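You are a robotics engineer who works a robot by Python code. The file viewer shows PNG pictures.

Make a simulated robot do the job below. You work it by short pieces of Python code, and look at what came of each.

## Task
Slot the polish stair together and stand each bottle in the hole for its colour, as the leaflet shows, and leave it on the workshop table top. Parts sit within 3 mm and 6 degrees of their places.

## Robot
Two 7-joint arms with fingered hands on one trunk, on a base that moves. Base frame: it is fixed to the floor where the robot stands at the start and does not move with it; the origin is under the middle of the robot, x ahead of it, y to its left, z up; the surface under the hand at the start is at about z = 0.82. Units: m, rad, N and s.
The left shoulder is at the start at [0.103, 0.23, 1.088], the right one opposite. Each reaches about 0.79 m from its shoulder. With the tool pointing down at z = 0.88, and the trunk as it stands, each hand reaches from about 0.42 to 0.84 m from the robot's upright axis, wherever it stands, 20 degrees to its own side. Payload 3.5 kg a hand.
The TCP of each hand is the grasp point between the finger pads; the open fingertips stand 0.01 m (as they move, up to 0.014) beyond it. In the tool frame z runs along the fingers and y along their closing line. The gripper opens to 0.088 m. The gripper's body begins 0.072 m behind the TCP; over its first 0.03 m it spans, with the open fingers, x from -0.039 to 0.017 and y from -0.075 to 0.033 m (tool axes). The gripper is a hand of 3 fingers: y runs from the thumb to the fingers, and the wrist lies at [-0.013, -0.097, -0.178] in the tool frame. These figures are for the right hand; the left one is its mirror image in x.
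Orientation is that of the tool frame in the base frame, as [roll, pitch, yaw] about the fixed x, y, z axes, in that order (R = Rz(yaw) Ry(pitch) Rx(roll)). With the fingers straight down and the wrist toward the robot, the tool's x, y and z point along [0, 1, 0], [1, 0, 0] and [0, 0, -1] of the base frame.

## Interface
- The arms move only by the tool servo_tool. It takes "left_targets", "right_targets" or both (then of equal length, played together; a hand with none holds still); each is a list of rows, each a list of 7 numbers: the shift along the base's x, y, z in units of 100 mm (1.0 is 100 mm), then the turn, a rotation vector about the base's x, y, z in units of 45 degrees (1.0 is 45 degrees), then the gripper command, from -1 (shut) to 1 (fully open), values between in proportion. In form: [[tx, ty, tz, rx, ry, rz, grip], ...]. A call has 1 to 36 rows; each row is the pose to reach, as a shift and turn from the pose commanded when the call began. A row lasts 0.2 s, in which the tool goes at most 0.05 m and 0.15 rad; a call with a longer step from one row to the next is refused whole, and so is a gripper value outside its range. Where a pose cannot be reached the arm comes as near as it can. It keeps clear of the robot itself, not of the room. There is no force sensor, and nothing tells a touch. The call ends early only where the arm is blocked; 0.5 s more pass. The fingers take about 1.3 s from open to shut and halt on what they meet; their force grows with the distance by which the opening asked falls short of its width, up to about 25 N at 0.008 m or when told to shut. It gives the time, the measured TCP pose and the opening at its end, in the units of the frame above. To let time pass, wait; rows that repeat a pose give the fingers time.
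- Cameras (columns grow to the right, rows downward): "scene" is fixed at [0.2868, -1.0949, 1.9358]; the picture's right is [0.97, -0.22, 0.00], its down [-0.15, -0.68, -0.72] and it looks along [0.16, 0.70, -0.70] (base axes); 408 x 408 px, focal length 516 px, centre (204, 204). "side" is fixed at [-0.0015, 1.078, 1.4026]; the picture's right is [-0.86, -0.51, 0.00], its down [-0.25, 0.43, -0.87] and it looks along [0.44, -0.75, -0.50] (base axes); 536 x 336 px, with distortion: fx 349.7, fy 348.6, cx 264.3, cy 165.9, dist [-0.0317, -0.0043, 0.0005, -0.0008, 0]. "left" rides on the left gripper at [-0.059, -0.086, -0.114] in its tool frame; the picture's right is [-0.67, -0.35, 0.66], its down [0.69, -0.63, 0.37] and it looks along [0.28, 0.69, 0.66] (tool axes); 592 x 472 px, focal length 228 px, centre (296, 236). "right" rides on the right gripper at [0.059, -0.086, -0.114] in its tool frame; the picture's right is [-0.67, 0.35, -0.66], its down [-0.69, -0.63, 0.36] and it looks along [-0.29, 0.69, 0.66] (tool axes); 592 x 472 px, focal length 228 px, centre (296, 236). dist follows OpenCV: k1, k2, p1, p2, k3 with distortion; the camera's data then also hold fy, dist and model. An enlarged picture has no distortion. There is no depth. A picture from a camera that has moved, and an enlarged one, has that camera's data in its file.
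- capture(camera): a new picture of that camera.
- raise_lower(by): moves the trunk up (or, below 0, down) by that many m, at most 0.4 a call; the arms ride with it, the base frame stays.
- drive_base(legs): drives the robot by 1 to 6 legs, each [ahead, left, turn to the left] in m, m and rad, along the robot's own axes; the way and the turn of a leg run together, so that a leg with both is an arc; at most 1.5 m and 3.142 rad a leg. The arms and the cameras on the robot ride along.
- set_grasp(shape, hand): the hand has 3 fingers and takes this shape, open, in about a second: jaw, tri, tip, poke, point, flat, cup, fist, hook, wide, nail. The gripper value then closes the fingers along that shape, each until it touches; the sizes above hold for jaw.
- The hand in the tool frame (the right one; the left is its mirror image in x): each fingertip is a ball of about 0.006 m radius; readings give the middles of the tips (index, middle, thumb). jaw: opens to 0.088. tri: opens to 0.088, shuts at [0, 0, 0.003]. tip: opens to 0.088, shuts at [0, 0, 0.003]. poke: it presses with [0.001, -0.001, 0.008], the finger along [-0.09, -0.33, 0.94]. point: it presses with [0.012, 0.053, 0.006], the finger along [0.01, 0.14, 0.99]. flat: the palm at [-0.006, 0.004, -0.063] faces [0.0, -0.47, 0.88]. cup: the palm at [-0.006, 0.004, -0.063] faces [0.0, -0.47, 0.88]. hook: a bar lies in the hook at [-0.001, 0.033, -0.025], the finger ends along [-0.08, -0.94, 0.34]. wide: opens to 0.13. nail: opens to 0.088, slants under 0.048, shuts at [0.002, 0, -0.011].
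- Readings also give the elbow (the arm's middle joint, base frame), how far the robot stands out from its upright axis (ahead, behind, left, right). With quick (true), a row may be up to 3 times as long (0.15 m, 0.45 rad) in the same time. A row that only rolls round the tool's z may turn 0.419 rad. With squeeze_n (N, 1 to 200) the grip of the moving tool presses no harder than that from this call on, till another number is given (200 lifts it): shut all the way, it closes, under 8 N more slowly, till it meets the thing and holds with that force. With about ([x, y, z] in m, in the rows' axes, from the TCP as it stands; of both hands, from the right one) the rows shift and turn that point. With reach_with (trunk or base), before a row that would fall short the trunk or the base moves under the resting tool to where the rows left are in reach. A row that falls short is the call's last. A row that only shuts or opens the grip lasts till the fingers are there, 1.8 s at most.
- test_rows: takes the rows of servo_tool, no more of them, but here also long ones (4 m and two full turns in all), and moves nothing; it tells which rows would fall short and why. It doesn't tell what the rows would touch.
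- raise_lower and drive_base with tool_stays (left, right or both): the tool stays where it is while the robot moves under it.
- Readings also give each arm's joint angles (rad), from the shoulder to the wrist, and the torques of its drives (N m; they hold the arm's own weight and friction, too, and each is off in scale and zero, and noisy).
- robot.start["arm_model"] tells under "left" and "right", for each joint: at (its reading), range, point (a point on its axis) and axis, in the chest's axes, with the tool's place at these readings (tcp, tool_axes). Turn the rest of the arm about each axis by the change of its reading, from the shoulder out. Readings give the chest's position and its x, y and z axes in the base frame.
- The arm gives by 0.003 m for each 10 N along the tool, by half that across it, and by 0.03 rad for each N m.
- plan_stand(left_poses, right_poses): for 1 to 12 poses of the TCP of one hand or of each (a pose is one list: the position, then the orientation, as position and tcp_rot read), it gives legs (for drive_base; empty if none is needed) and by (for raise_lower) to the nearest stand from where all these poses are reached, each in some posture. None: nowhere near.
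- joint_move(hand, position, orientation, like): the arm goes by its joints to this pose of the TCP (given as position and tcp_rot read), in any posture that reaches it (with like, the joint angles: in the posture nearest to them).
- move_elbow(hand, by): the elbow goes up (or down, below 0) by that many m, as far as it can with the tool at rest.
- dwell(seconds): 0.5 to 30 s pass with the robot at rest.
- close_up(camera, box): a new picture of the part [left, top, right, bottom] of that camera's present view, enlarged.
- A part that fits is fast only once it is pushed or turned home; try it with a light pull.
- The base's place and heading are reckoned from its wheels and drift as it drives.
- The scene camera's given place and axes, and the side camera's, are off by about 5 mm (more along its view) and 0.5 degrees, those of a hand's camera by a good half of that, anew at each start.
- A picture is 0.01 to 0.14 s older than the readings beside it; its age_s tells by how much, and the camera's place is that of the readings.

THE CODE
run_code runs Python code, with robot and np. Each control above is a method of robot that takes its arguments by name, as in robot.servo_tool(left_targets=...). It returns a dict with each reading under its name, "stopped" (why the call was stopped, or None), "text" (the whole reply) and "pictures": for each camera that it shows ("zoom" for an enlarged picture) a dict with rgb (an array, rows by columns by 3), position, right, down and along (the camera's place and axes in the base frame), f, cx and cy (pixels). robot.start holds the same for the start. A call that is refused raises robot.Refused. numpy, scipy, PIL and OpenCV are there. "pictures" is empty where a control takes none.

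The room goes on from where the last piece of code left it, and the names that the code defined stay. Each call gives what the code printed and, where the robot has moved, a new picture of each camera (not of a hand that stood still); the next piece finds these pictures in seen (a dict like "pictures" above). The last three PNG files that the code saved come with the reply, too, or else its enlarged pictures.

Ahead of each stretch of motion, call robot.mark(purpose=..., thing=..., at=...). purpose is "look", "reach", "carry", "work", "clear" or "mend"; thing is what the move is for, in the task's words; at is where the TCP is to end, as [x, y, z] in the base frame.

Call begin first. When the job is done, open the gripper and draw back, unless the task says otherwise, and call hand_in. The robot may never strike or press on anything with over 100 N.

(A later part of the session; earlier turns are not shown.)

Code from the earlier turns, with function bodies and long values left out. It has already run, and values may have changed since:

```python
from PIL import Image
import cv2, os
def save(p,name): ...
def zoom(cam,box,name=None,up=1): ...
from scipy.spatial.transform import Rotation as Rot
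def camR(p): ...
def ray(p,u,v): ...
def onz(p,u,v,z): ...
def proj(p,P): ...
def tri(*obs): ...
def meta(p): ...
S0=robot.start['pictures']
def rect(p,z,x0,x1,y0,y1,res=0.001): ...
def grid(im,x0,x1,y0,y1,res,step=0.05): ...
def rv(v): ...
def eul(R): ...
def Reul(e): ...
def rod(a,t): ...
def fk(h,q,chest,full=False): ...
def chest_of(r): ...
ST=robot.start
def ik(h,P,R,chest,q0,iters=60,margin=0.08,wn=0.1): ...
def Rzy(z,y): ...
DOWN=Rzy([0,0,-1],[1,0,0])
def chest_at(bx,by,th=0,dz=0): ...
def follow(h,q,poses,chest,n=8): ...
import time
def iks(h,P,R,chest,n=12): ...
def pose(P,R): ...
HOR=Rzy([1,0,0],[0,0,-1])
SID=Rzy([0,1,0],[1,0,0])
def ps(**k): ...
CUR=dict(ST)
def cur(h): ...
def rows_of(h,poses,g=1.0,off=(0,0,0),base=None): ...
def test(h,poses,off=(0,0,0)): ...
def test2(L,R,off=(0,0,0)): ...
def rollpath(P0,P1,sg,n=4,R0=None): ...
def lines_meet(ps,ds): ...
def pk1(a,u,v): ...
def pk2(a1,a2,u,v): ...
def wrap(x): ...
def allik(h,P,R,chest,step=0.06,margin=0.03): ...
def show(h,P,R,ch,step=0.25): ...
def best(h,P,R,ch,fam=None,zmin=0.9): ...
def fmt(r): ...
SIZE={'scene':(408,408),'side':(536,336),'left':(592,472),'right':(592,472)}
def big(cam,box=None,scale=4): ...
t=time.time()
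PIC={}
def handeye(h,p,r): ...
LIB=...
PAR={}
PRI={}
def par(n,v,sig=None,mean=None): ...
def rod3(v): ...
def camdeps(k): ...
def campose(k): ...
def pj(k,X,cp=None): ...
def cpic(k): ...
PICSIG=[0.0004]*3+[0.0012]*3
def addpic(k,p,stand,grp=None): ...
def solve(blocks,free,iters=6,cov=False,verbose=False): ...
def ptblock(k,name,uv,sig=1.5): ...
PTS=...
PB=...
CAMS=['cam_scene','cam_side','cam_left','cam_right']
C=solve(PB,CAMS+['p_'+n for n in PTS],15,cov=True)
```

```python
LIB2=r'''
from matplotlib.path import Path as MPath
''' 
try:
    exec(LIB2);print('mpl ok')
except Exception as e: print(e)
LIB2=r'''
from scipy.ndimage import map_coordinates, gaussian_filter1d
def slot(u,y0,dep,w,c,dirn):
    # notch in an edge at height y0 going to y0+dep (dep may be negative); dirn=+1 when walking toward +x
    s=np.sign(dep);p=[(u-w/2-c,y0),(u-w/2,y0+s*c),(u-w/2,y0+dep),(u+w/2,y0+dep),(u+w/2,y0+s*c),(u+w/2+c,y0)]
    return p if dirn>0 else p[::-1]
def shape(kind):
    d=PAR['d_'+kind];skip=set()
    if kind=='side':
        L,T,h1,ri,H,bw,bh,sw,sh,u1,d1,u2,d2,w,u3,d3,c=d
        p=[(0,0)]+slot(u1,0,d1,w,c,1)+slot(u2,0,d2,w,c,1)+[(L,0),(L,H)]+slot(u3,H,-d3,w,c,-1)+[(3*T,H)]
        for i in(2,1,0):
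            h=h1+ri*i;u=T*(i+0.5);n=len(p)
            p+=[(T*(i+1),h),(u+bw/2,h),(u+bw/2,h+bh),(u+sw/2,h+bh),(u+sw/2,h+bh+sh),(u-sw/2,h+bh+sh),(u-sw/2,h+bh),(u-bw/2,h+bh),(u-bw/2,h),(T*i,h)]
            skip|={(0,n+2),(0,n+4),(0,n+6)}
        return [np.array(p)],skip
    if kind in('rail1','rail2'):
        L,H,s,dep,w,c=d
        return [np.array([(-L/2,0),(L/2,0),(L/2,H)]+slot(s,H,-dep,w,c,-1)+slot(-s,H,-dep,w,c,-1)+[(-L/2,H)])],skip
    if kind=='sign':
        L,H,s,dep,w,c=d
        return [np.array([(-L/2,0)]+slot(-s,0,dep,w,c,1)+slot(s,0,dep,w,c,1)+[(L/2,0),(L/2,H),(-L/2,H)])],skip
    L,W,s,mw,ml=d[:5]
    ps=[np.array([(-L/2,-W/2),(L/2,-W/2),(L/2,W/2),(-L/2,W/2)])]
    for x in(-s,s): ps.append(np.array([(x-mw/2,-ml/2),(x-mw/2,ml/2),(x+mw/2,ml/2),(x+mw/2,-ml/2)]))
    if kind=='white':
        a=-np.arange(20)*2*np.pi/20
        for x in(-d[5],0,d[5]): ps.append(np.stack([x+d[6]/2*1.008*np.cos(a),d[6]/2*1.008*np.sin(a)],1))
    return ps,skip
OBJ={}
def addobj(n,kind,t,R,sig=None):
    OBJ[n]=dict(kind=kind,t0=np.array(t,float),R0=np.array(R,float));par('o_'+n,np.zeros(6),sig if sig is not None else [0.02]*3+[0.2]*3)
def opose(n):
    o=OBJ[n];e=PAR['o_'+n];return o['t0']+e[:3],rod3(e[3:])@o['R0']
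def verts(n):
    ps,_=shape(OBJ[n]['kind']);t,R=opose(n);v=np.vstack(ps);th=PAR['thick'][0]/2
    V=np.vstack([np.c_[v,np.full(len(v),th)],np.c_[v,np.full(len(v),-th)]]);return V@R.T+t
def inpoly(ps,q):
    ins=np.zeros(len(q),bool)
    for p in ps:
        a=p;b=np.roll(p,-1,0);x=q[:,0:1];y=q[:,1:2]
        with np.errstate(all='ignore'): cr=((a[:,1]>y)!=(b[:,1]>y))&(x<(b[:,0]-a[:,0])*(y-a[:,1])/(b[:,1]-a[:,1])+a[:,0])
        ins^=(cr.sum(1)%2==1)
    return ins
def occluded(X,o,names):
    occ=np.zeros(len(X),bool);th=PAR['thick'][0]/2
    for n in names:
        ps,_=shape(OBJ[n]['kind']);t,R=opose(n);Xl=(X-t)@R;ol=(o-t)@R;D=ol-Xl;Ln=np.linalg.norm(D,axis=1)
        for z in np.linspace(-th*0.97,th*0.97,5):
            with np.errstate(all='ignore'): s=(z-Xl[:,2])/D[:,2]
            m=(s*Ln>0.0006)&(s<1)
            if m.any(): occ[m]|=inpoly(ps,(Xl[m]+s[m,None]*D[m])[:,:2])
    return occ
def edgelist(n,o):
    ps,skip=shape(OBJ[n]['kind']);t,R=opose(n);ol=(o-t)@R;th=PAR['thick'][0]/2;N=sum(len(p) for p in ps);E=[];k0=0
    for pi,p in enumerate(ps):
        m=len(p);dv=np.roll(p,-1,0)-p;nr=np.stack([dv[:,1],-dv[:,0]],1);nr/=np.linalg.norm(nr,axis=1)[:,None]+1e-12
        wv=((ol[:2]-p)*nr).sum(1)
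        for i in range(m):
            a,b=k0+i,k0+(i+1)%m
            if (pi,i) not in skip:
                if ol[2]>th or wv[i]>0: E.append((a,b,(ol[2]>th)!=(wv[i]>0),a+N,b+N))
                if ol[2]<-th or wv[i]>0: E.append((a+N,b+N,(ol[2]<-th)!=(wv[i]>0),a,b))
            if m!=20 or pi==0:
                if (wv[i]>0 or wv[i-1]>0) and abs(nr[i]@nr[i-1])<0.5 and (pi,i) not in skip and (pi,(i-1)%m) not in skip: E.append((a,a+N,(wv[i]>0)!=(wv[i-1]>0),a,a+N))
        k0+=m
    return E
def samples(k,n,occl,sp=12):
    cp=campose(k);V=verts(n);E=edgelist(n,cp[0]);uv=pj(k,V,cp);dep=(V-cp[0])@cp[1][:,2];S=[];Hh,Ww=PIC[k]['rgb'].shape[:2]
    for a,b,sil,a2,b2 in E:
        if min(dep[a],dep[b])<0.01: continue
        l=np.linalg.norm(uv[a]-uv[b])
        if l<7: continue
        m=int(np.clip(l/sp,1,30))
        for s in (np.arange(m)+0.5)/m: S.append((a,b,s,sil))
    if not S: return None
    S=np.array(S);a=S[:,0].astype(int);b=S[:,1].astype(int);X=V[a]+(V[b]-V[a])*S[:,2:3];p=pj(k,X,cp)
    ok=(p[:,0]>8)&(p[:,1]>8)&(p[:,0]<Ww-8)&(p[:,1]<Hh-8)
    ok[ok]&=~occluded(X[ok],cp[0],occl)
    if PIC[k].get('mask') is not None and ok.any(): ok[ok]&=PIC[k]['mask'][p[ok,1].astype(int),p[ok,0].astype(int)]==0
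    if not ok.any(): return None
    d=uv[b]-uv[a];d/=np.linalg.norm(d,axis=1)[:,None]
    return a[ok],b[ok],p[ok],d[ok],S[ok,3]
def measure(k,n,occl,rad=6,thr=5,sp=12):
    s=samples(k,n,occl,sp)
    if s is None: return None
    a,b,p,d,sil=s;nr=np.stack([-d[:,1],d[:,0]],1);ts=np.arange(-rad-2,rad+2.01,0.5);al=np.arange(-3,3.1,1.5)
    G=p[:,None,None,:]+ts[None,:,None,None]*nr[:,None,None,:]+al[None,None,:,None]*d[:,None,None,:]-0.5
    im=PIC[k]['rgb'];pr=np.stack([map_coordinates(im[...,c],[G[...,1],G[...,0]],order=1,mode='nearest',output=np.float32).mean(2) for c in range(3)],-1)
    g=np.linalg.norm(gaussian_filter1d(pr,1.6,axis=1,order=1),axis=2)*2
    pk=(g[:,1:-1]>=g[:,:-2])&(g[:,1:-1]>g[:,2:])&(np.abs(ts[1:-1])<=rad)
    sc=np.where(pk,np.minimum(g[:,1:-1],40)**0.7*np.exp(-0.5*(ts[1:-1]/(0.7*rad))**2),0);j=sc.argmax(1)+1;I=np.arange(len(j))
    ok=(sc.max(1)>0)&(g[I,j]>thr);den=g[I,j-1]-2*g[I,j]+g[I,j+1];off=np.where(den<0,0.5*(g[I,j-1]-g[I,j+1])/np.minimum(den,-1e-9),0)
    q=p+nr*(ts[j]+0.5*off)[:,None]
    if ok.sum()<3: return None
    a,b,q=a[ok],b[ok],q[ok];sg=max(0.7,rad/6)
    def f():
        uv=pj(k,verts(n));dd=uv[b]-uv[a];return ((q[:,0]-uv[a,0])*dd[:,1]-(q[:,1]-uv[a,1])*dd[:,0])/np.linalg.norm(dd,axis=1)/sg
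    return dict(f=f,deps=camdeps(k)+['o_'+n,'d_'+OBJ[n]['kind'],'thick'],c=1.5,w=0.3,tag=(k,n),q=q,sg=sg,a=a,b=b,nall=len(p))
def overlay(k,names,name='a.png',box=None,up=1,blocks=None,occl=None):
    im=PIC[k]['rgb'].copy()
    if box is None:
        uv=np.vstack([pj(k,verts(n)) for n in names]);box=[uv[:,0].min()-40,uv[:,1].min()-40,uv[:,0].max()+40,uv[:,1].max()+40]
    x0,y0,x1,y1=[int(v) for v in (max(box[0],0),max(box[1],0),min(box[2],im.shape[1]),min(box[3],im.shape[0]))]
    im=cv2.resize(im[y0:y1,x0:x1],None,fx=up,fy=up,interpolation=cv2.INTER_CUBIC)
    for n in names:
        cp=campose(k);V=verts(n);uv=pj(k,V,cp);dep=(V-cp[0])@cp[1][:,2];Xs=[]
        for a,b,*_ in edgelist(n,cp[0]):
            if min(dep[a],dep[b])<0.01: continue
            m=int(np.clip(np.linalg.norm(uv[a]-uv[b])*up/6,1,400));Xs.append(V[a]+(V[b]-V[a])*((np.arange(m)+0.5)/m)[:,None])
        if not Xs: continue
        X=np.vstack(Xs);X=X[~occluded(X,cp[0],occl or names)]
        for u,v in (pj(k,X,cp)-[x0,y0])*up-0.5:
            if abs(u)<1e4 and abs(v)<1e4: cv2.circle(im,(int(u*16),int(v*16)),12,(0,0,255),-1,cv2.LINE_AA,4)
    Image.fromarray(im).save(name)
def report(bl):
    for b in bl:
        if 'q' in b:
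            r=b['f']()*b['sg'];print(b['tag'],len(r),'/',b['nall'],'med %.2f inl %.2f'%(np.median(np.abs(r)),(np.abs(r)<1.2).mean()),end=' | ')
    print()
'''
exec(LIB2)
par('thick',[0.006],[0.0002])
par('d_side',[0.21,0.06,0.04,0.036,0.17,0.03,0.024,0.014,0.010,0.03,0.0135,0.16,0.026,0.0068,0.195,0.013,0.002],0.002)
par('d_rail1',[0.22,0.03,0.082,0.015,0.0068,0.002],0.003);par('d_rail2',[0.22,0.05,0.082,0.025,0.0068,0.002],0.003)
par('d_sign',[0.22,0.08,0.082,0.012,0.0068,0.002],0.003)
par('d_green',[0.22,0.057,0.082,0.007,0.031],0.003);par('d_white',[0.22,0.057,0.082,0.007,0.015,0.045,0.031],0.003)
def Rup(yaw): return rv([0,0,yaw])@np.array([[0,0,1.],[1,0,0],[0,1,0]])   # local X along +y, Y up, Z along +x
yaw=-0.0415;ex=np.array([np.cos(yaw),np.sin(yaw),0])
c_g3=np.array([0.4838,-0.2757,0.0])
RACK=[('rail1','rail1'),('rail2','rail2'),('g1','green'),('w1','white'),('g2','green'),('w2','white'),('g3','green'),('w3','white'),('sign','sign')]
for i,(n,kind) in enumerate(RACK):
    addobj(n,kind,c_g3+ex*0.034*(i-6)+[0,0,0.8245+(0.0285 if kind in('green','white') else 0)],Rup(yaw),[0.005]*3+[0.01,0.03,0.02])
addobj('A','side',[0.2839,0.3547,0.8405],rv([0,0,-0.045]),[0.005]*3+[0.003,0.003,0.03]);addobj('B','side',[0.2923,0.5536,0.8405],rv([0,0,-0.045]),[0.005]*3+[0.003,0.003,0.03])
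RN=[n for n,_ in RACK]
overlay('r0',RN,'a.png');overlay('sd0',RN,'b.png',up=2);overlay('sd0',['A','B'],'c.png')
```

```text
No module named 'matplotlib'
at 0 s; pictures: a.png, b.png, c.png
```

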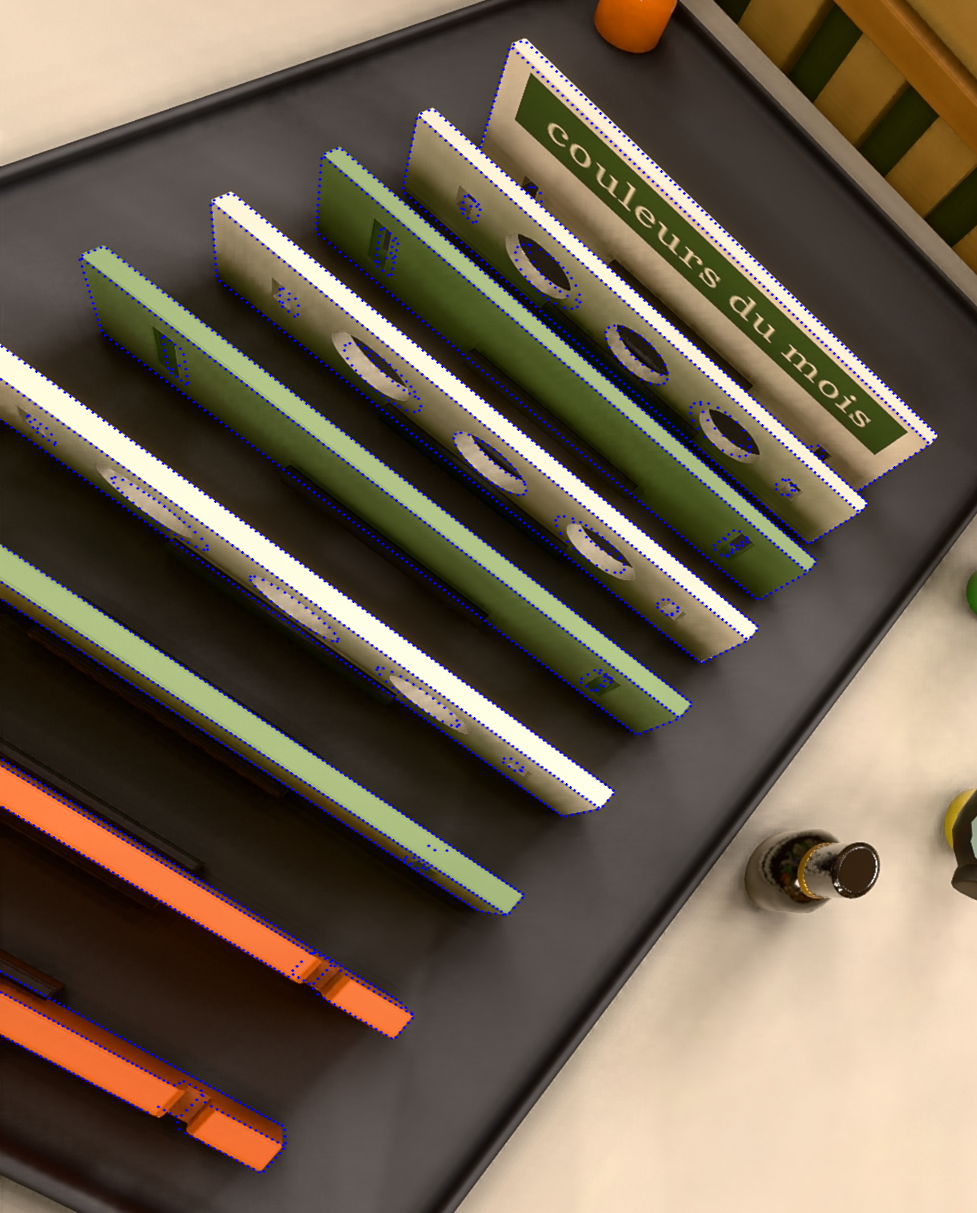

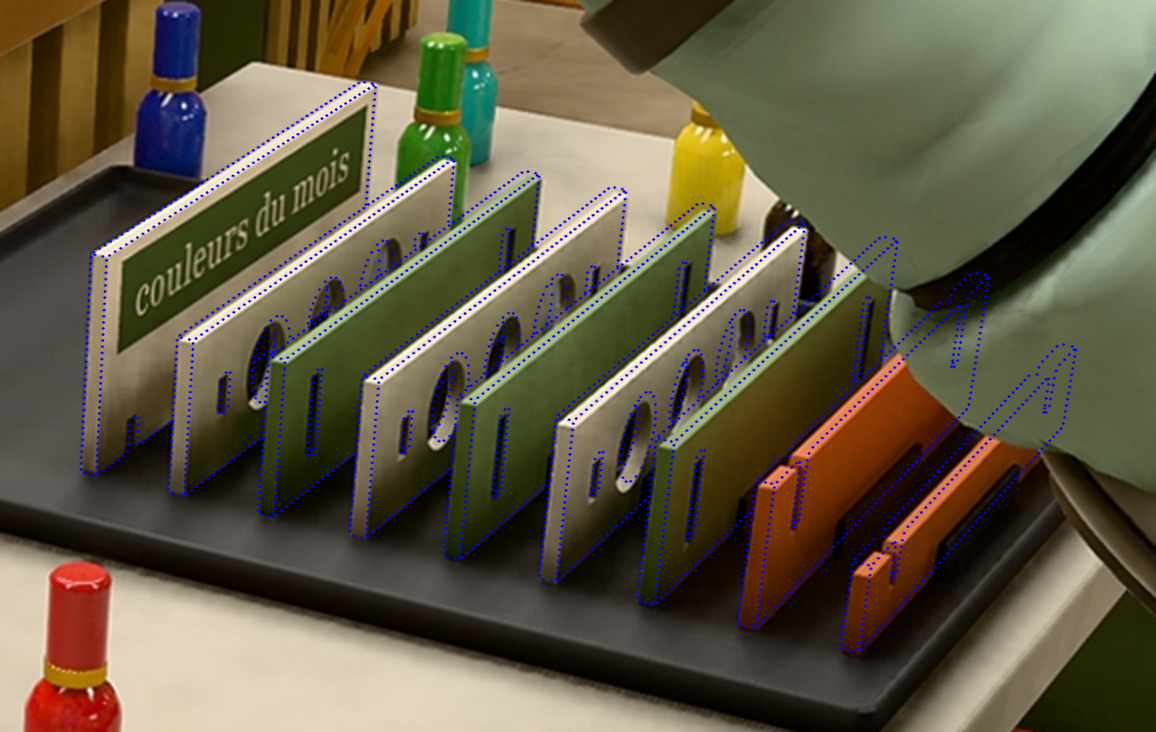

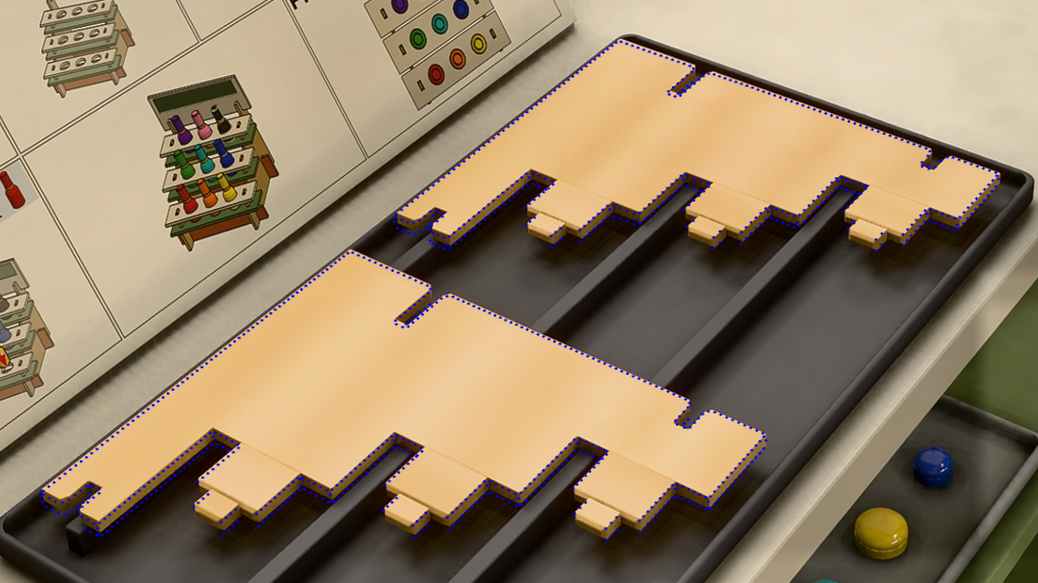

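```python
for k in('rail1','rail2','sign','green','white'): PAR['d_'+k][2]=0.085;PRI['d_'+k][0][2]=0.085
PAR['d_white'][5]=0.049
def setmask(k,polys):
    m=np.zeros(PIC[k]['rgb'].shape[:2],np.uint8)
    for p in polys: cv2.fillPoly(m,[np.array(p,np.int32)],1)
    PIC[k]['mask']=m
setmask('sd0',[[(1260,60),(1425,205),(1420,235),(1480,280),(1590,330),(1590,0)]])
setmask('sc0',[[(385,100),(480,100),(480,205),(385,205)],[(385,980),(450,980),(450,1045),(385,1045)],[(680,940),(745,940),(745,1012),(680,1012)]])
ALL0=RN+['A','B'];DIMS=['d_side','d_rail1','d_rail2','d_sign','d_green','d_white','thick']
for rad in(7,5,3,3):
    EB=[b for k in('sc0','sd0','r0','l0') for n in ALL0 for b in [measure(k,n,RN if n in RN else ['A','B'],rad)] if b]
    C=solve(EB+PB,CAMS+['p_'+n for n in PTS]+['o_'+n for n in ALL0]+DIMS,3,cov=True)
report(EB)
for c in CAMS+DIMS: print(c,PAR[c]*1000,'\n    +-',(C[c]*1000).round(2))
for n in ALL0: t_,R_=opose(n);print(n,t_,np.degrees(Rot.from_matrix(R_@(Rup(0) if n in RN else np.eye(3)).T).as_rotvec()))
overlay('r0',RN,'a.png',box=[200,600,950,1400],up=1.6);overlay('sd0',RN,'b.png',up=2.5)
```

```text
('sc0', 'rail1') 116 / 118 med 0.13 inl 0.93 | ('sc0', 'rail2') 120 / 124 med 0.28 inl 1.00 | ('sc0', 'g1') 136 / 141 med 0.12 inl 0.91 | ('sc0', 'w1') 150 / 153 med 0.15 inl 0.87 | ('sc0', 'g2') 127 / 129 med 0.16 inl 0.98 | ('sc0', 'w2') 154 / 155 med 0.13 inl 0.90 | ('sc0', 'g3') 126 / 127 med 0.17 inl 0.87 | ('sc0', 'w3') 137 / 148 med 0.06 inl 0.96 | ('sc0', 'sign') 117 / 125 med 0.08 inl 0.97 | ('sc0', 'A') 136 / 136 med 0.27 inl 1.00 | ('sc0', 'B') 107 / 107 med 0.33 inl 1.00 | ('sd0', 'rail1') 27 / 33 med 0.15 inl 1.00 | ('sd0', 'rail2') 32 / 41 med 0.14 inl 1.00 | ('sd0', 'g1') 48 / 51 med 0.15 inl 0.96 | ('sd0', 'w1') 60 / 63 med 0.16 inl 0.98 | ('sd0',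 'g2') 56 / 58 med 0.12 inl 0.98 | ('sd0', 'w2') 54 / 55 med 0.10 inl 0.98 | ('sd0', 'g3') 56 / 61 med 0.14 inl 1.00 | ('sd0', 'w3') 50 / 51 med 0.11 inl 1.00 | ('sd0', 'sign') 59 / 59 med 0.22 inl 0.95 | ('sd0', 'A') 184 / 186 med 0.10 inl 1.00 | ('sd0', 'B') 244 / 244 med 0.11 inl 1.00 | ('r0', 'rail1') 53 / 53 med 0.11 inl 0.98 | ('r0', 'rail2') 73 / 74 med 0.14 inl 0.96 | ('r0', 'g1') 73 / 78 med 0.11 inl 0.99 | ('r0', 'w1') 141 / 143 med 0.20 inl 0.96 | ('r0', 'g2') 106 / 118 med 0.08 inl 1.00 | ('r0', 'w2') 165 / 174 med 0.13 inl 0.98 | ('r0', 'g3') 107 / 122 med 0.08 inl 1.00 | ('r0', 'w3') 165 / 176 med 0.14 inl 1.00 | ('r0', 'sign') 84 / 84 med 0.21 inl 0.98 | ('l0', 'g3') 24 / 24 med 0.28 inl 1.00 | ('l0', 'w3') 51 / 51 med 0.10 inl 0.98 | ('l0', 'sign') 63 / 64 med 0.13 inl 0.94 | ('l0', 'A') 36 / 36 med 0.20 inl 1.00 | 
cam_scene [ 0.341  -3.8449 -0.0362 -5.8313 -5.7092  1.8466  0.0333] 
    +- [2.63 2.22 3.54 1.44 1.77 1.91 0.5 ]
cam_side [-1.6527 -1.1743 -2.0446 -0.4659 -0.3506  0.9215  0.0533] 
    +- [2.85 2.33 3.52 1.55 1.93 1.83 0.5 ]
cam_left [ 1.1012  0.0001  1.5735 -5.2497 -1.3755  5.5866  0.005 ] 
    +- [1.41 1.36 1.42 2.06 1.96 1.89 0.5 ]
cam_right [-1.0423  0.3005 -1.5967  2.7889  8.7399 -2.1045  0.0577] 
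    +- [1.41 1.31 1.42 1.96 1.85 1.8  0.48]
d_side [210.4147  60.2134  39.9279  36.0806 170.2645  30.2761  24.      14.1958  10.      29.9865  14.1832 160.3829  25.2214   7.0592 195.6381  12.466    2.2705] 
    +- [0.53 0.16 0.21 0.16 0.48 0.16 2.   0.22 2.   0.21 0.43 0.43 0.44 0.21 0.54 0.37 0.49]
d_rail1 [220.2983  27.9093  85.4001  12.5255   6.0547   2.6052] 
    +- [0.84 0.57 0.41 0.88 0.34 0.98]
d_rail2 [220.4603  49.8072  85.0215  24.7463   6.778    1.8601] 
    +- [0.81 0.59 0.45 2.61 0.43 2.72]
d_sign [220.401   79.4143  85.2771  12.2056   6.9752   1.9641] 
    +- [0.57 0.49 0.31 0.66 0.44 1.58]
d_green [220.1369  55.9379  85.211    7.1091  30.1536] 
    +- [0.56 0.32 0.23 0.21 0.8 ]
d_white [220.3112  55.9053  85.1448   7.1301  14.8558  50.0933  30.7855] 
    +- [0.55 0.3  0.24 0.26 0.58 0.2  0.21]
thick [5.8746] 
    +- [0.03]
rail1 [ 0.2798 -0.2671  0.8248] [ 0.0927 -0.2203 -2.3665]
rail2 [ 0.3138 -0.2686  0.8249] [ 0.0146 -0.1103 -2.38  ]
g1 [ 0.3478 -0.27    0.8527] [ 0.0059  0.1062 -2.3824]
w1 [ 0.3819 -0.2714  0.8528] [ 0.0449 -0.0123 -2.3873]
g2 [ 0.416  -0.2729  0.8528] [-0.0078  0.0138 -2.3913]
w2 [ 0.45   -0.2742  0.8529] [ 0.0657 -0.0407 -2.3919]
g3 [ 0.4841 -0.2756  0.8528] [ 0.0692  0.0006 -2.3683]
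w3 [ 0.5181 -0.2771  0.8529] [ 0.0757 -0.0158 -2.3818]
sign [ 0.5521 -0.2785  0.8255] [ 0.0364  0.0412 -2.3802]
A [0.2835 0.3518 0.8403] [ 0.0182  0.0028 -2.3261]
B [0.2919 0.5522 0.8403] [ 0.0626 -0.005  -2.3007]
at 0 s; pictures: a.png, b.png
```

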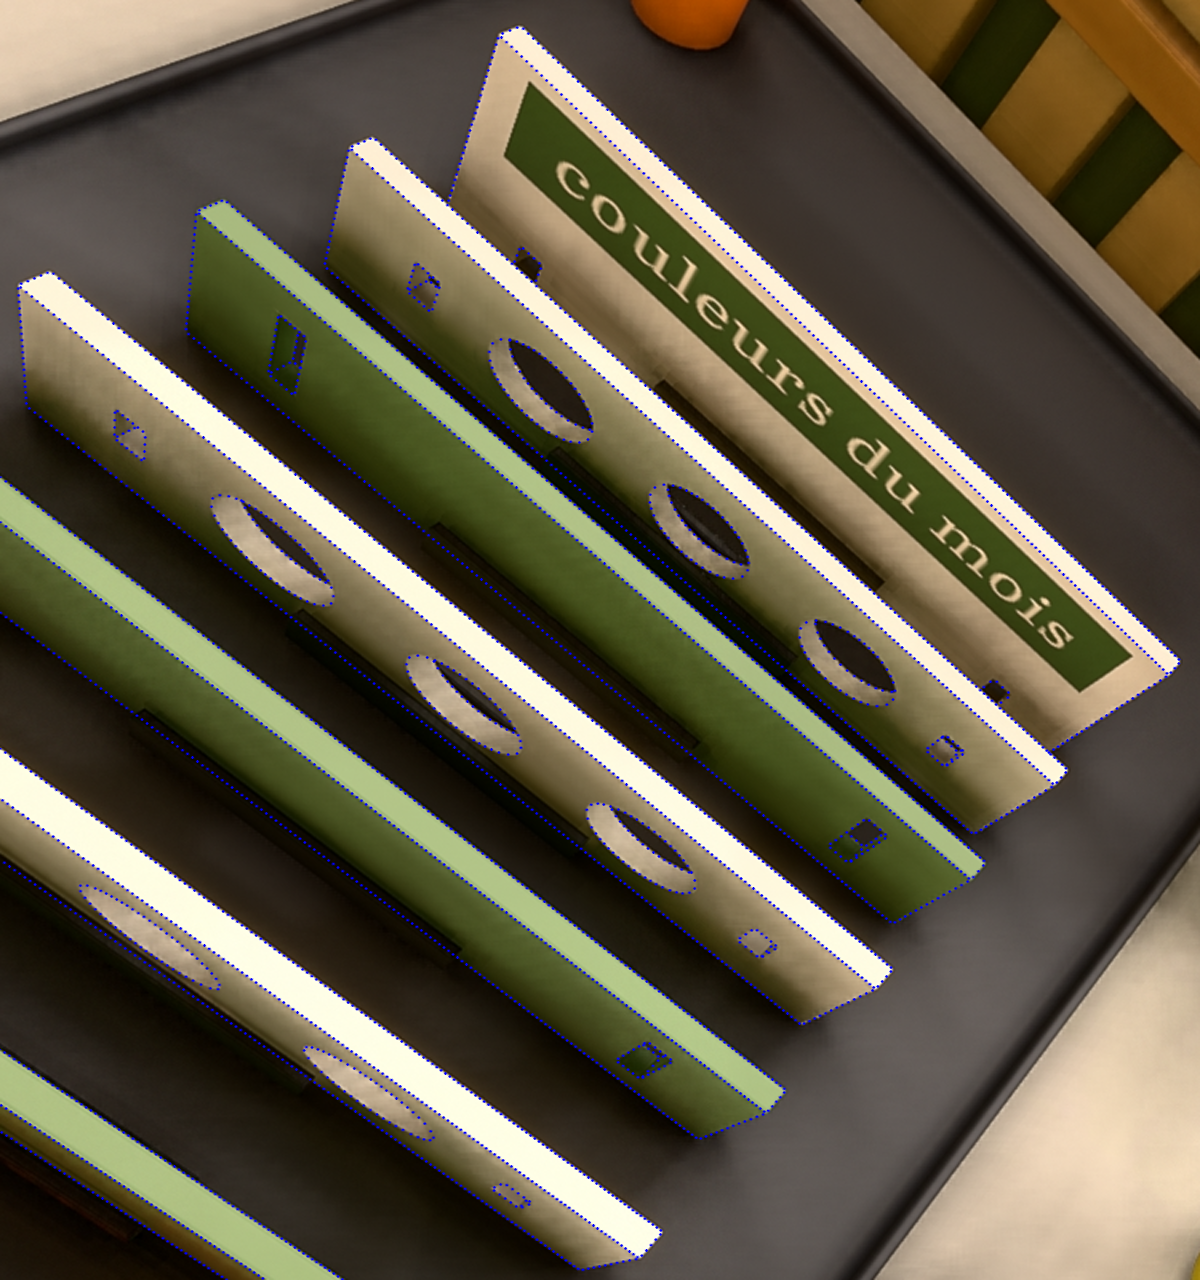

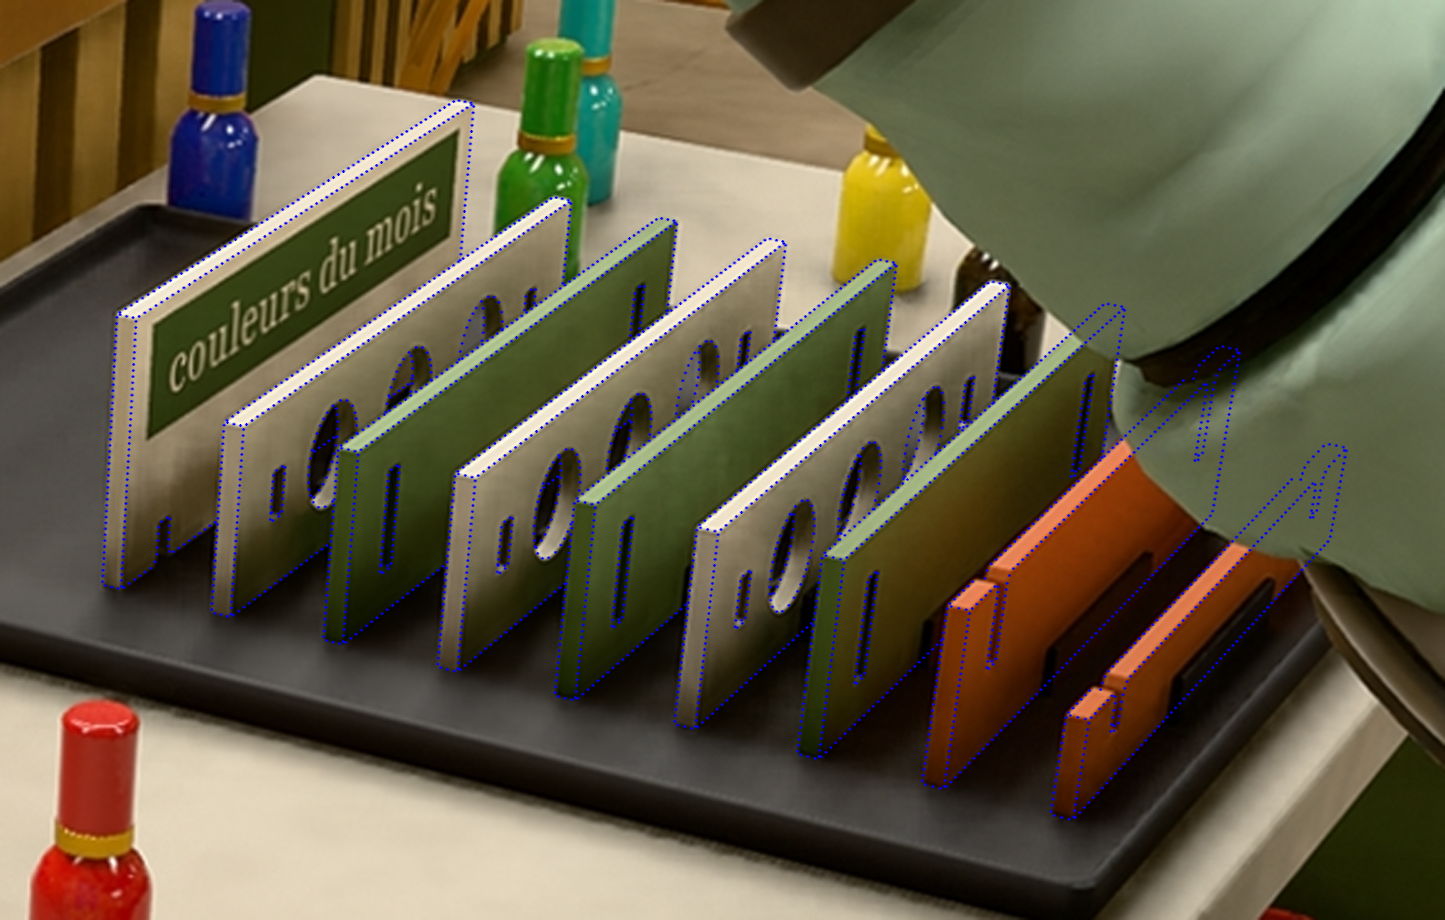

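```python
def fixd(k,v,s=1e-5): par(k,np.array(v)/1000.,s)
fixd('d_side',[210,60,40,36,170,30,24,14,10,30,14,160,25,7,195,12,2],[1e-5]*10+[3e-4,1e-5,3e-4,1e-4,3e-4,3e-4,3e-4])
fixd('d_rail1',[220,28,85,14,7,2],[1e-5,3e-4,1e-5,5e-4,1e-4,3e-4]);fixd('d_rail2',[220,50,85,25,7,2],[1e-5,1e-5,1e-5,5e-4,1e-4,3e-4]);fixd('d_sign',[220,80,85,12,7,2],[1e-5,3e-4,1e-5,5e-4,1e-4,3e-4])
fixd('d_green',[220,56,85,7,31],[1e-5,1e-5,1e-5,1e-4,3e-4]);fixd('d_white',[220,56,85,7,15,50,31],[1e-5,1e-5,1e-5,1e-4,3e-4,1e-5,3e-4])
C=solve(EB+PB,CAMS+['p_'+n for n in PTS]+['o_'+n for n in ALL0]+DIMS,3,cov=True)
YW=rv([0,0,-0.0415])
def Sp(u,v,h,O=np.array([0.295,0.21,0.82])): return O+YW@np.array([u,v,h])
KR=[('r1',(0.28,-0.267,0.848),DOWN),('sign',(0.552,-0.2785,0.895),DOWN),('r1p',Sp(0.03,0,0.023),DOWN),('r2p',Sp(0.16,0,0.04),DOWN),('g1p',Sp(0.0,0,0.043),HOR),('w3p',Sp(0.13,0,0.16),HOR),('signp',Sp(0.195,0,0.24),DOWN)]
KL=[('A',(0.461,0.469,0.84),DOWN),('B',(0.469,0.669,0.84),DOWN),('Lp',Sp(0.1725,0.085,0.124),SID),('Rp',Sp(0.1725,-0.085,0.124),SID),('Rh',Sp(0.1725,-0.085,0.19),SID)]
def bestm(h,P,R,ch,fam=-1,zmin=0.88):
    s=allik(h,P,R,ch,0.12)
    if len(s): s=s[(s[:,9]>zmin)&(s[:,2]<0.5)&(np.sign(s[:,5])==fam)]
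    return s[:,10].max() if len(s) else -1
for bx in(-0.12,-0.16,-0.2):
  for by in(0.04,0.08,0.12):
    ch=chest_at(bx,by)
    print(bx,by,' '.join('%s %.2f'%(n,bestm('right',P,YW@R,ch)) for n,P,R in KR),'|',' '.join('%s %.2f'%(n,bestm('left',P,YW@R,ch)) for n,P,R in KL))
```

```text
-0.12 0.04 r1 0.03 sign 1.08 r1p 0.49 r2p 0.48 g1p 0.25 w3p 0.48 signp 0.43 | A 0.88 B 0.70 Lp 0.36 Rp 0.29 Rh 0.33
-0.12 0.08 r1 0.09 sign 1.14 r1p 0.49 r2p 0.63 g1p 0.36 w3p 0.61 signp 0.64 | A 0.79 B 0.97 Lp 0.34 Rp 0.32 Rh 0.30
-0.12 0.12 r1 0.16 sign 1.21 r1p 0.42 r2p 0.77 g1p 0.47 w3p 0.74 signp 0.77 | A 0.72 B 1.17 Lp 0.30 Rp 0.23 Rh 0.30
-0.16 0.04 r1 0.18 sign 1.16 r1p 0.51 r2p 0.40 g1p 0.30 w3p 0.47 signp -1.00 | A 1.06 B -1.00 Lp 0.45 Rp 0.36 Rh 0.39
-0.16 0.08 r1 0.23 sign 1.10 r1p 0.60 r2p 0.57 g1p 0.42 w3p 0.61 signp 0.40 | A 0.97 B 0.69 Lp 0.49 Rp 0.33 Rh 0.39
-0.16 0.12 r1 0.30 sign 1.01 r1p 0.59 r2p 0.72 g1p 0.53 w3p 0.74 signp 0.70 | A 0.90 B 0.95 Lp 0.56 Rp -1.00 Rh 0.23
-0.2 0.04 r1 0.25 sign 0.84 r1p 0.50 r2p -1.00 g1p 0.33 w3p 0.43 signp -1.00 | A 1.21 B -1.00 Lp 0.74 Rp 0.45 Rh 0.50
-0.2 0.08 r1 0.31 sign 0.75 r1p 0.64 r2p 0.46 g1p 0.46 w3p 0.59 signp -1.00 | A 1.18 B -1.00 Lp 0.62 Rp -1.00 Rh 0.28
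-0.2 0.12 r1 0.44 sign 0.61 r1p 0.73 r2p 0.64 g1p 0.58 w3p 0.73 signp -1.00 | A 1.11 B 0.60 Lp 0.55 Rp -1.00 Rh -1.00
at 0 s; pictures: none, as the robot has not moved
```

```python
LOG=[]
def upd(r):
    for k,v in r.items():
        if k not in('pictures',): CUR[k]=v
    LOG.append({k:v for k,v in r.items() if k!='pictures'})
    if r.get('stopped'): print('STOPPED',r['stopped'])
    return r
robot.mark(purpose='reach',thing='tall rail (stand for the assembly)',at=[0.26,-0.30,1.142])
r=upd(robot.drive_base(legs=[[-0.15,0.085,0.0]]))
print(r['text'])
```

```text
time: 1.9
left_position: [0.3697, 0.0909, 1.1442]
left_tcp_rot: [3.141, 0.0, 1.574]
left_opening: 0.0877
left_shape: jaw
left_fingertips: [[-0.0045, 0.0485, 0.0023], [0.0091, 0.0497, 0.0028], [0.0001, -0.0497, 0.0006]]
left_joint angles: [2.405, 0.813, -1.41, 1.595, 2.18, -1.854, 1.901]
left_joint torques: [11.44, 2.96, 5.01, -2.74, -0.34, 0.0, 0.1]
left_elbow: [0.1825, 0.3722, 1.2733]
right_position: [0.257, -0.2961, 1.1441]
right_tcp_rot: [3.14, 0.0, 1.574]
right_opening: 0.0876
right_shape: jaw
right_fingertips: [[0.005, 0.0489, 0.0019], [-0.009, 0.0503, 0.0027], [0.0, -0.0496, 0.0015]]
right_joint angles: [0.951, 2.475, -0.384, 1.986, 2.609, -1.236, 0.632]
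right_joint torques: [1.85, 6.48, 4.21, -3.37, -0.15, 0.31, -0.03]
right_elbow: [-0.1202, -0.3633, 1.2714]
trunk travel left (down, up): [-0.15, 0.304]
robot x, y, heading: [-0.1506, 0.0829, 0.006]
stands out: [0.586, 0.256, 0.344, 0.519]
chest position: [-0.1071, 0.0842, 1.0667]
chest axes: [[0.97, 0.0034, -0.243], [-0.0035, 1.0, 0.0001], [0.243, 0.0007, 0.97]]
at 2 s; pictures: scene, right, left, side
```

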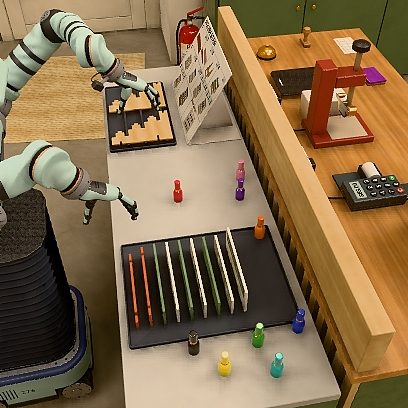

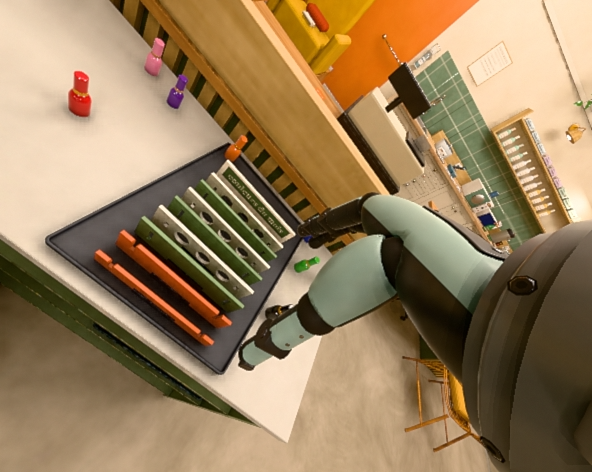

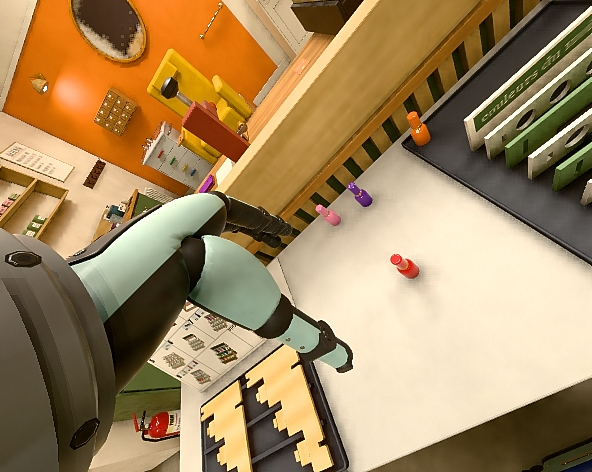

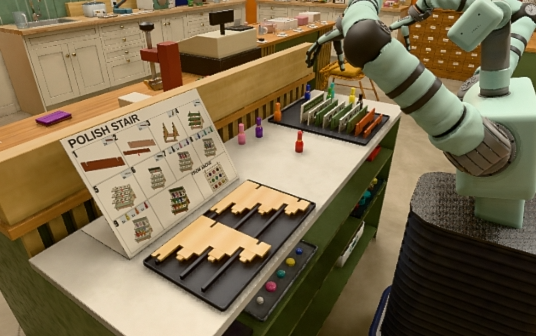

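```python
for h in('left','right'): print(meta(seen[h]));print(handeye(h,seen[h],CUR))
par('stand1',np.zeros(3),[1e-6]*3);par('stand0',np.zeros(3),[0.01,0.01,0.02])
addpic('r1',big('right',[60,40,320,360],4),1)
addpic('l1',big('left',[190,330,350,472],4),1);addpic('l1b',big('left',[440,20,592,215],4),1,'l1')
print(meta(PIC['r1']))
overlay('r1',RN,'a.png');overlay('l1',['A','B'],'b.png',up=1.5);overlay('l1b',RN,'c.png')
```

```text
{'position': array([0.2843, 0.0313, 1.2585]), 'right': array([-0.346 , -0.6705, -0.6562]), 'down': array([-0.6322,  0.6835, -0.3649]), 'along': array([ 0.6932,  0.2885, -0.6604]), 'f': 228.5, 'cx': 296.0, 'cy': 236.0, 'age_s': 0.099}
(array([-0.0593, -0.0855, -0.1144]), array([[-0.6694,  0.6855,  0.2863],
       [-0.3486, -0.6302,  0.6938],
       [ 0.656 ,  0.3646,  0.6608]]))
{'position': array([ 0.1703, -0.2377,  1.2579]), 'right': array([ 0.3505, -0.67  ,  0.6545]), 'down': array([-0.6272, -0.6868, -0.3672]), 'along': array([ 0.6956, -0.2817, -0.6609]), 'f': 228.5, 'cx': 296.0, 'cy': 236.0, 'age_s': 0.093}
(array([ 0.0587, -0.0863, -0.1139]), array([[-0.6711, -0.6848, -0.284 ],
       [ 0.3494, -0.63  ,  0.6936],
       [-0.6539,  0.3663,  0.662 ]]))
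{'position': array([ 0.1703, -0.2377,  1.2579]), 'right': array([ 0.3505, -0.67  ,  0.6545]), 'down': array([-0.6272, -0.6868, -0.3672]), 'along': array([ 0.6956, -0.2817, -0.6609]), 'f': 914.0, 'cx': 944.0, 'cy': 784.0, 'cam': 'right', 'scale': 4, 'spread': 0.0, 'stand': 1, 'grp': 'r1', 'R0': array([[ 0.3505, -0.6272,  0.6956],
       [-0.67  , -0.6869, -0.2817],
       [ 0.6545, -0.3673, -0.6609]])}
at 2 s; pictures: a.png, b.png, c.png
```

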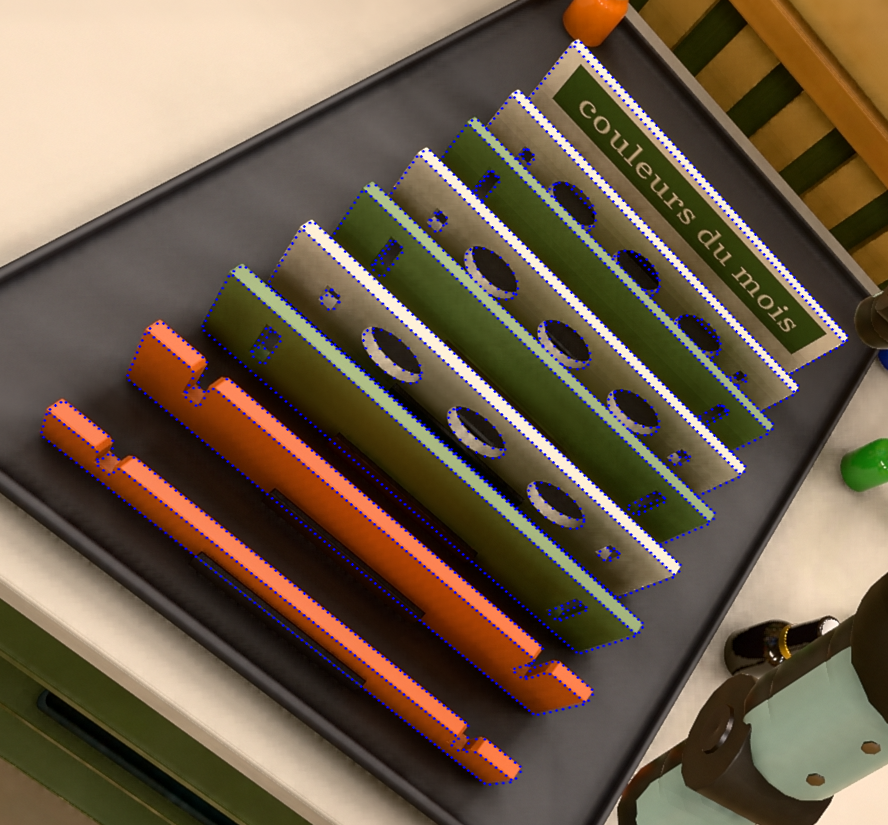

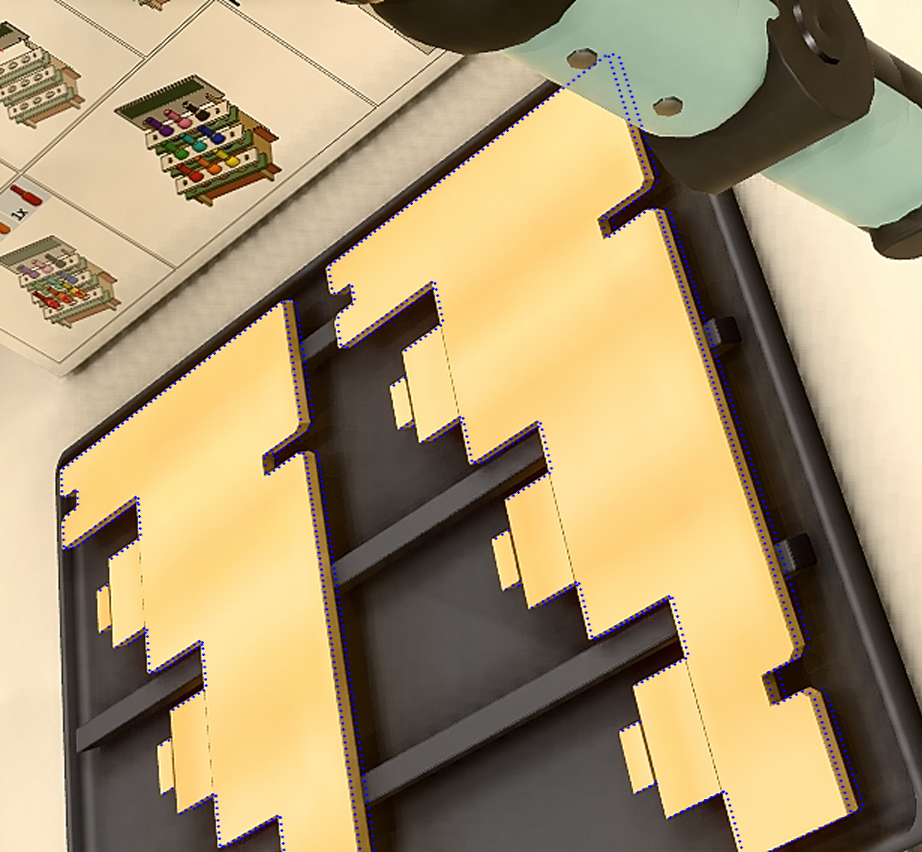

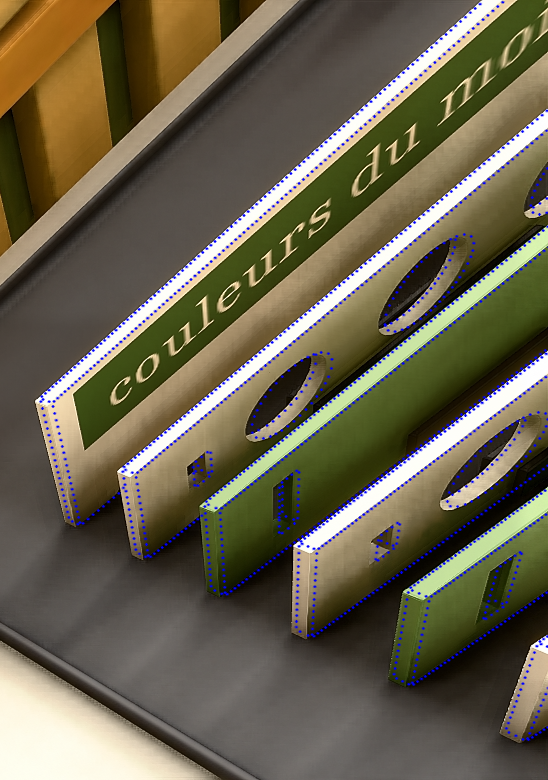

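```python
setmask('l1',[[(200,0),(420,110),(480,140),(640,190),(640,0)]])
def picpars(ks): return [d for k in ks for d in camdeps(k)]
BL={b['tag']:b for b in EB}
def remeasure(pairs,rad,occl=None,thr=5):
    out=[]
    for k,n in pairs:
        b=measure(k,n,occl or (RN if n in RN else ['A','B']),rad,thr)
        if b: BL[(k,n)]=b;out.append(b)
        else: BL.pop((k,n),None)
    return out
def allfree():
    f=[]
    for b in list(BL.values())+PB: f+=b['deps']
    return [x for x in dict.fromkeys(f) if x!='stand1']
pairs=[('r1',n) for n in RN]+[('l1',n) for n in 'AB']+[('l1b',n) for n in RN[4:]]
for rad in(7,4,3):
    nb=remeasure(pairs,rad);C=solve(list(BL.values())+PB,allfree(),2,cov=True)
report(nb)
for c in CAMS+['stand0','pic_r0','pic_l0','pic_r1','pic_l1']+DIMS: print(c,(PAR[c]*1000).round(2),'+-',(C[c]*1000).round(2))
for n in ALL0: t_,R_=opose(n);print(n,t_,np.degrees(Rot.from_matrix(R_@(Rup(0) if n in RN else np.eye(3)).T).as_rotvec()),(C['o_'+n]*1000).round(1))
```

```text
('r1', 'rail1') 124 / 124 med 0.07 inl 1.00 | ('r1', 'rail2') 120 / 129 med 0.12 inl 0.97 | ('r1', 'g1') 104 / 120 med 0.15 inl 1.00 | ('r1', 'w1') 178 / 178 med 0.25 inl 0.83 | ('r1', 'g2') 87 / 91 med 0.10 inl 1.00 | ('r1', 'w2') 131 / 131 med 0.18 inl 0.96 | ('r1', 'g3') 83 / 84 med 0.08 inl 0.96 | ('r1', 'w3') 103 / 103 med 0.18 inl 0.98 | ('r1', 'sign') 78 / 81 med 0.30 inl 0.97 | ('l1', 'A') 177 / 177 med 0.26 inl 0.97 | ('l1', 'B') 129 / 129 med 0.29 inl 0.98 | ('l1b', 'g2') 45 / 45 med 0.17 inl 0.96 | ('l1b', 'w2') 78 / 79 med 0.11 inl 0.99 | ('l1b', 'g3') 76 / 78 med 0.17 inl 0.89 | ('l1b', 'w3') 124 / 125 med 0.11 inl 1.00 | ('l1b', 'sign') 71 / 71 med 0.15 inl 0.96 | 
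cam_scene [ 0.19 -4.14  2.29 -5.86 -5.73  2.01  0.07] +- [2.56 2.17 1.52 1.39 1.7  1.79 0.49]
cam_side [-1.78 -0.96  0.18  0.04 -0.08  1.14  0.07] +- [2.69 2.09 1.57 1.35 1.87 1.68 0.49]
cam_left [ 2.44 -0.6   1.38 -5.42 -1.24  5.93 -0.12] +- [1.25 1.28 1.36 1.85 1.81 1.82 0.48]
cam_right [-1.18  0.58 -1.58  2.68  8.99 -2.9  -0.03] +- [1.3  1.31 1.35 1.99 1.73 1.89 0.47]
stand0 [ 0.48  1.2  -0.1 ] +- [0.57 0.78 1.17]
pic_r0 [ 0.01 -0.13 -0.03 -0.13  0.1  -0.37] +- [0.37 0.37 0.33 0.99 0.93 1.02]
pic_l0 [-0.01  0.13 -0.04  0.36  0.12  0.19] +- [0.37 0.37 0.32 0.94 1.   1.03]
pic_r1 [-0.04  0.14  0.03 -0.26 -0.52  0.39] +- [0.37 0.37 0.33 0.99 0.92 1.01]
pic_l1 [ 0.02 -0.16  0.    0.03  0.14 -0.19] +- [0.37 0.37 0.32 0.93 0.99 1.02]
d_side [210.    60.01  40.    36.   170.    30.    24.    14.    10.    30.    14.08 160.    25.07   7.01 195.04  12.16   2.13] +- [0.01 0.01 0.01 0.01 0.01 0.01 0.01 0.01 0.01 0.01 0.22 0.01 0.23 0.08 0.16 0.22 0.22]
d_rail1 [220.    28.2   85.    13.93   6.99   2.01] +- [0.01 0.22 0.01 0.39 0.09 0.29]
d_rail2 [220.    50.    85.    25.13   6.99   2.  ] +- [0.01 0.01 0.01 0.42 0.09 0.3 ]
d_sign [220.    79.73  85.    12.13   6.99   1.98] +- [0.01 0.22 0.01 0.4  0.1  0.3 ]
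d_green [220.    56.    85.     7.05  30.94] +- [0.01 0.01 0.01 0.08 0.24]
d_white [220.    56.    85.     7.    14.98  50.    30.94] +- [0.01 0.01 0.01 0.09 0.23 0.01 0.1 ]
thick [5.86] +- [0.02]
rail1 [ 0.28   -0.2667  0.8249] [ 0.0132 -0.0587 -2.3778] [1.3 1.2 1.3 2.6 2.5 2. ]
rail2 [ 0.314  -0.2681  0.8252] [-0.0179 -0.0824 -2.3927] [1.3 1.2 1.2 2.4 1.9 2. ]
g1 [ 0.3479 -0.2695  0.8531] [-0.0168  0.0844 -2.3915] [1.3 1.2 1.2 2.3 1.9 2. ]
w1 [ 0.382  -0.2709  0.853 ] [ 0.0381  0.0216 -2.3927] [1.3 1.2 1.2 2.2 1.9 2. ]
g2 [ 0.416  -0.2723  0.8531] [-0.0147 -0.0006 -2.3943] [1.3 1.2 1.2 2.  1.9 2. ]
w2 [ 0.45   -0.2738  0.8532] [ 0.0472 -0.0926 -2.391 ] [1.3 1.3 1.3 2.  1.9 2. ]
g3 [ 0.484  -0.2752  0.8531] [ 0.0298 -0.0176 -2.3827] [1.3 1.3 1.3 1.9 2.  2. ]
w3 [ 0.5179 -0.2766  0.8532] [ 0.0475 -0.0864 -2.39  ] [1.3 1.3 1.3 1.8 2.  2. ]
sign [ 0.552  -0.278   0.8255] [-0.021  -0.0471 -2.3902] [1.3 1.3 1.3 1.8 2.  2. ]
A [0.2838 0.3515 0.8405] [ 0.0216 -0.0119 -2.401 ] [1.5 1.3 1.4 1.6 1.6 2.1]
B [0.2923 0.5515 0.8406] [ 0.076  -0.0039 -2.3657] [1.8 1.3 1.5 1.6 1.6 2.2]
at 2 s; pictures: none, as the robot has not moved
```

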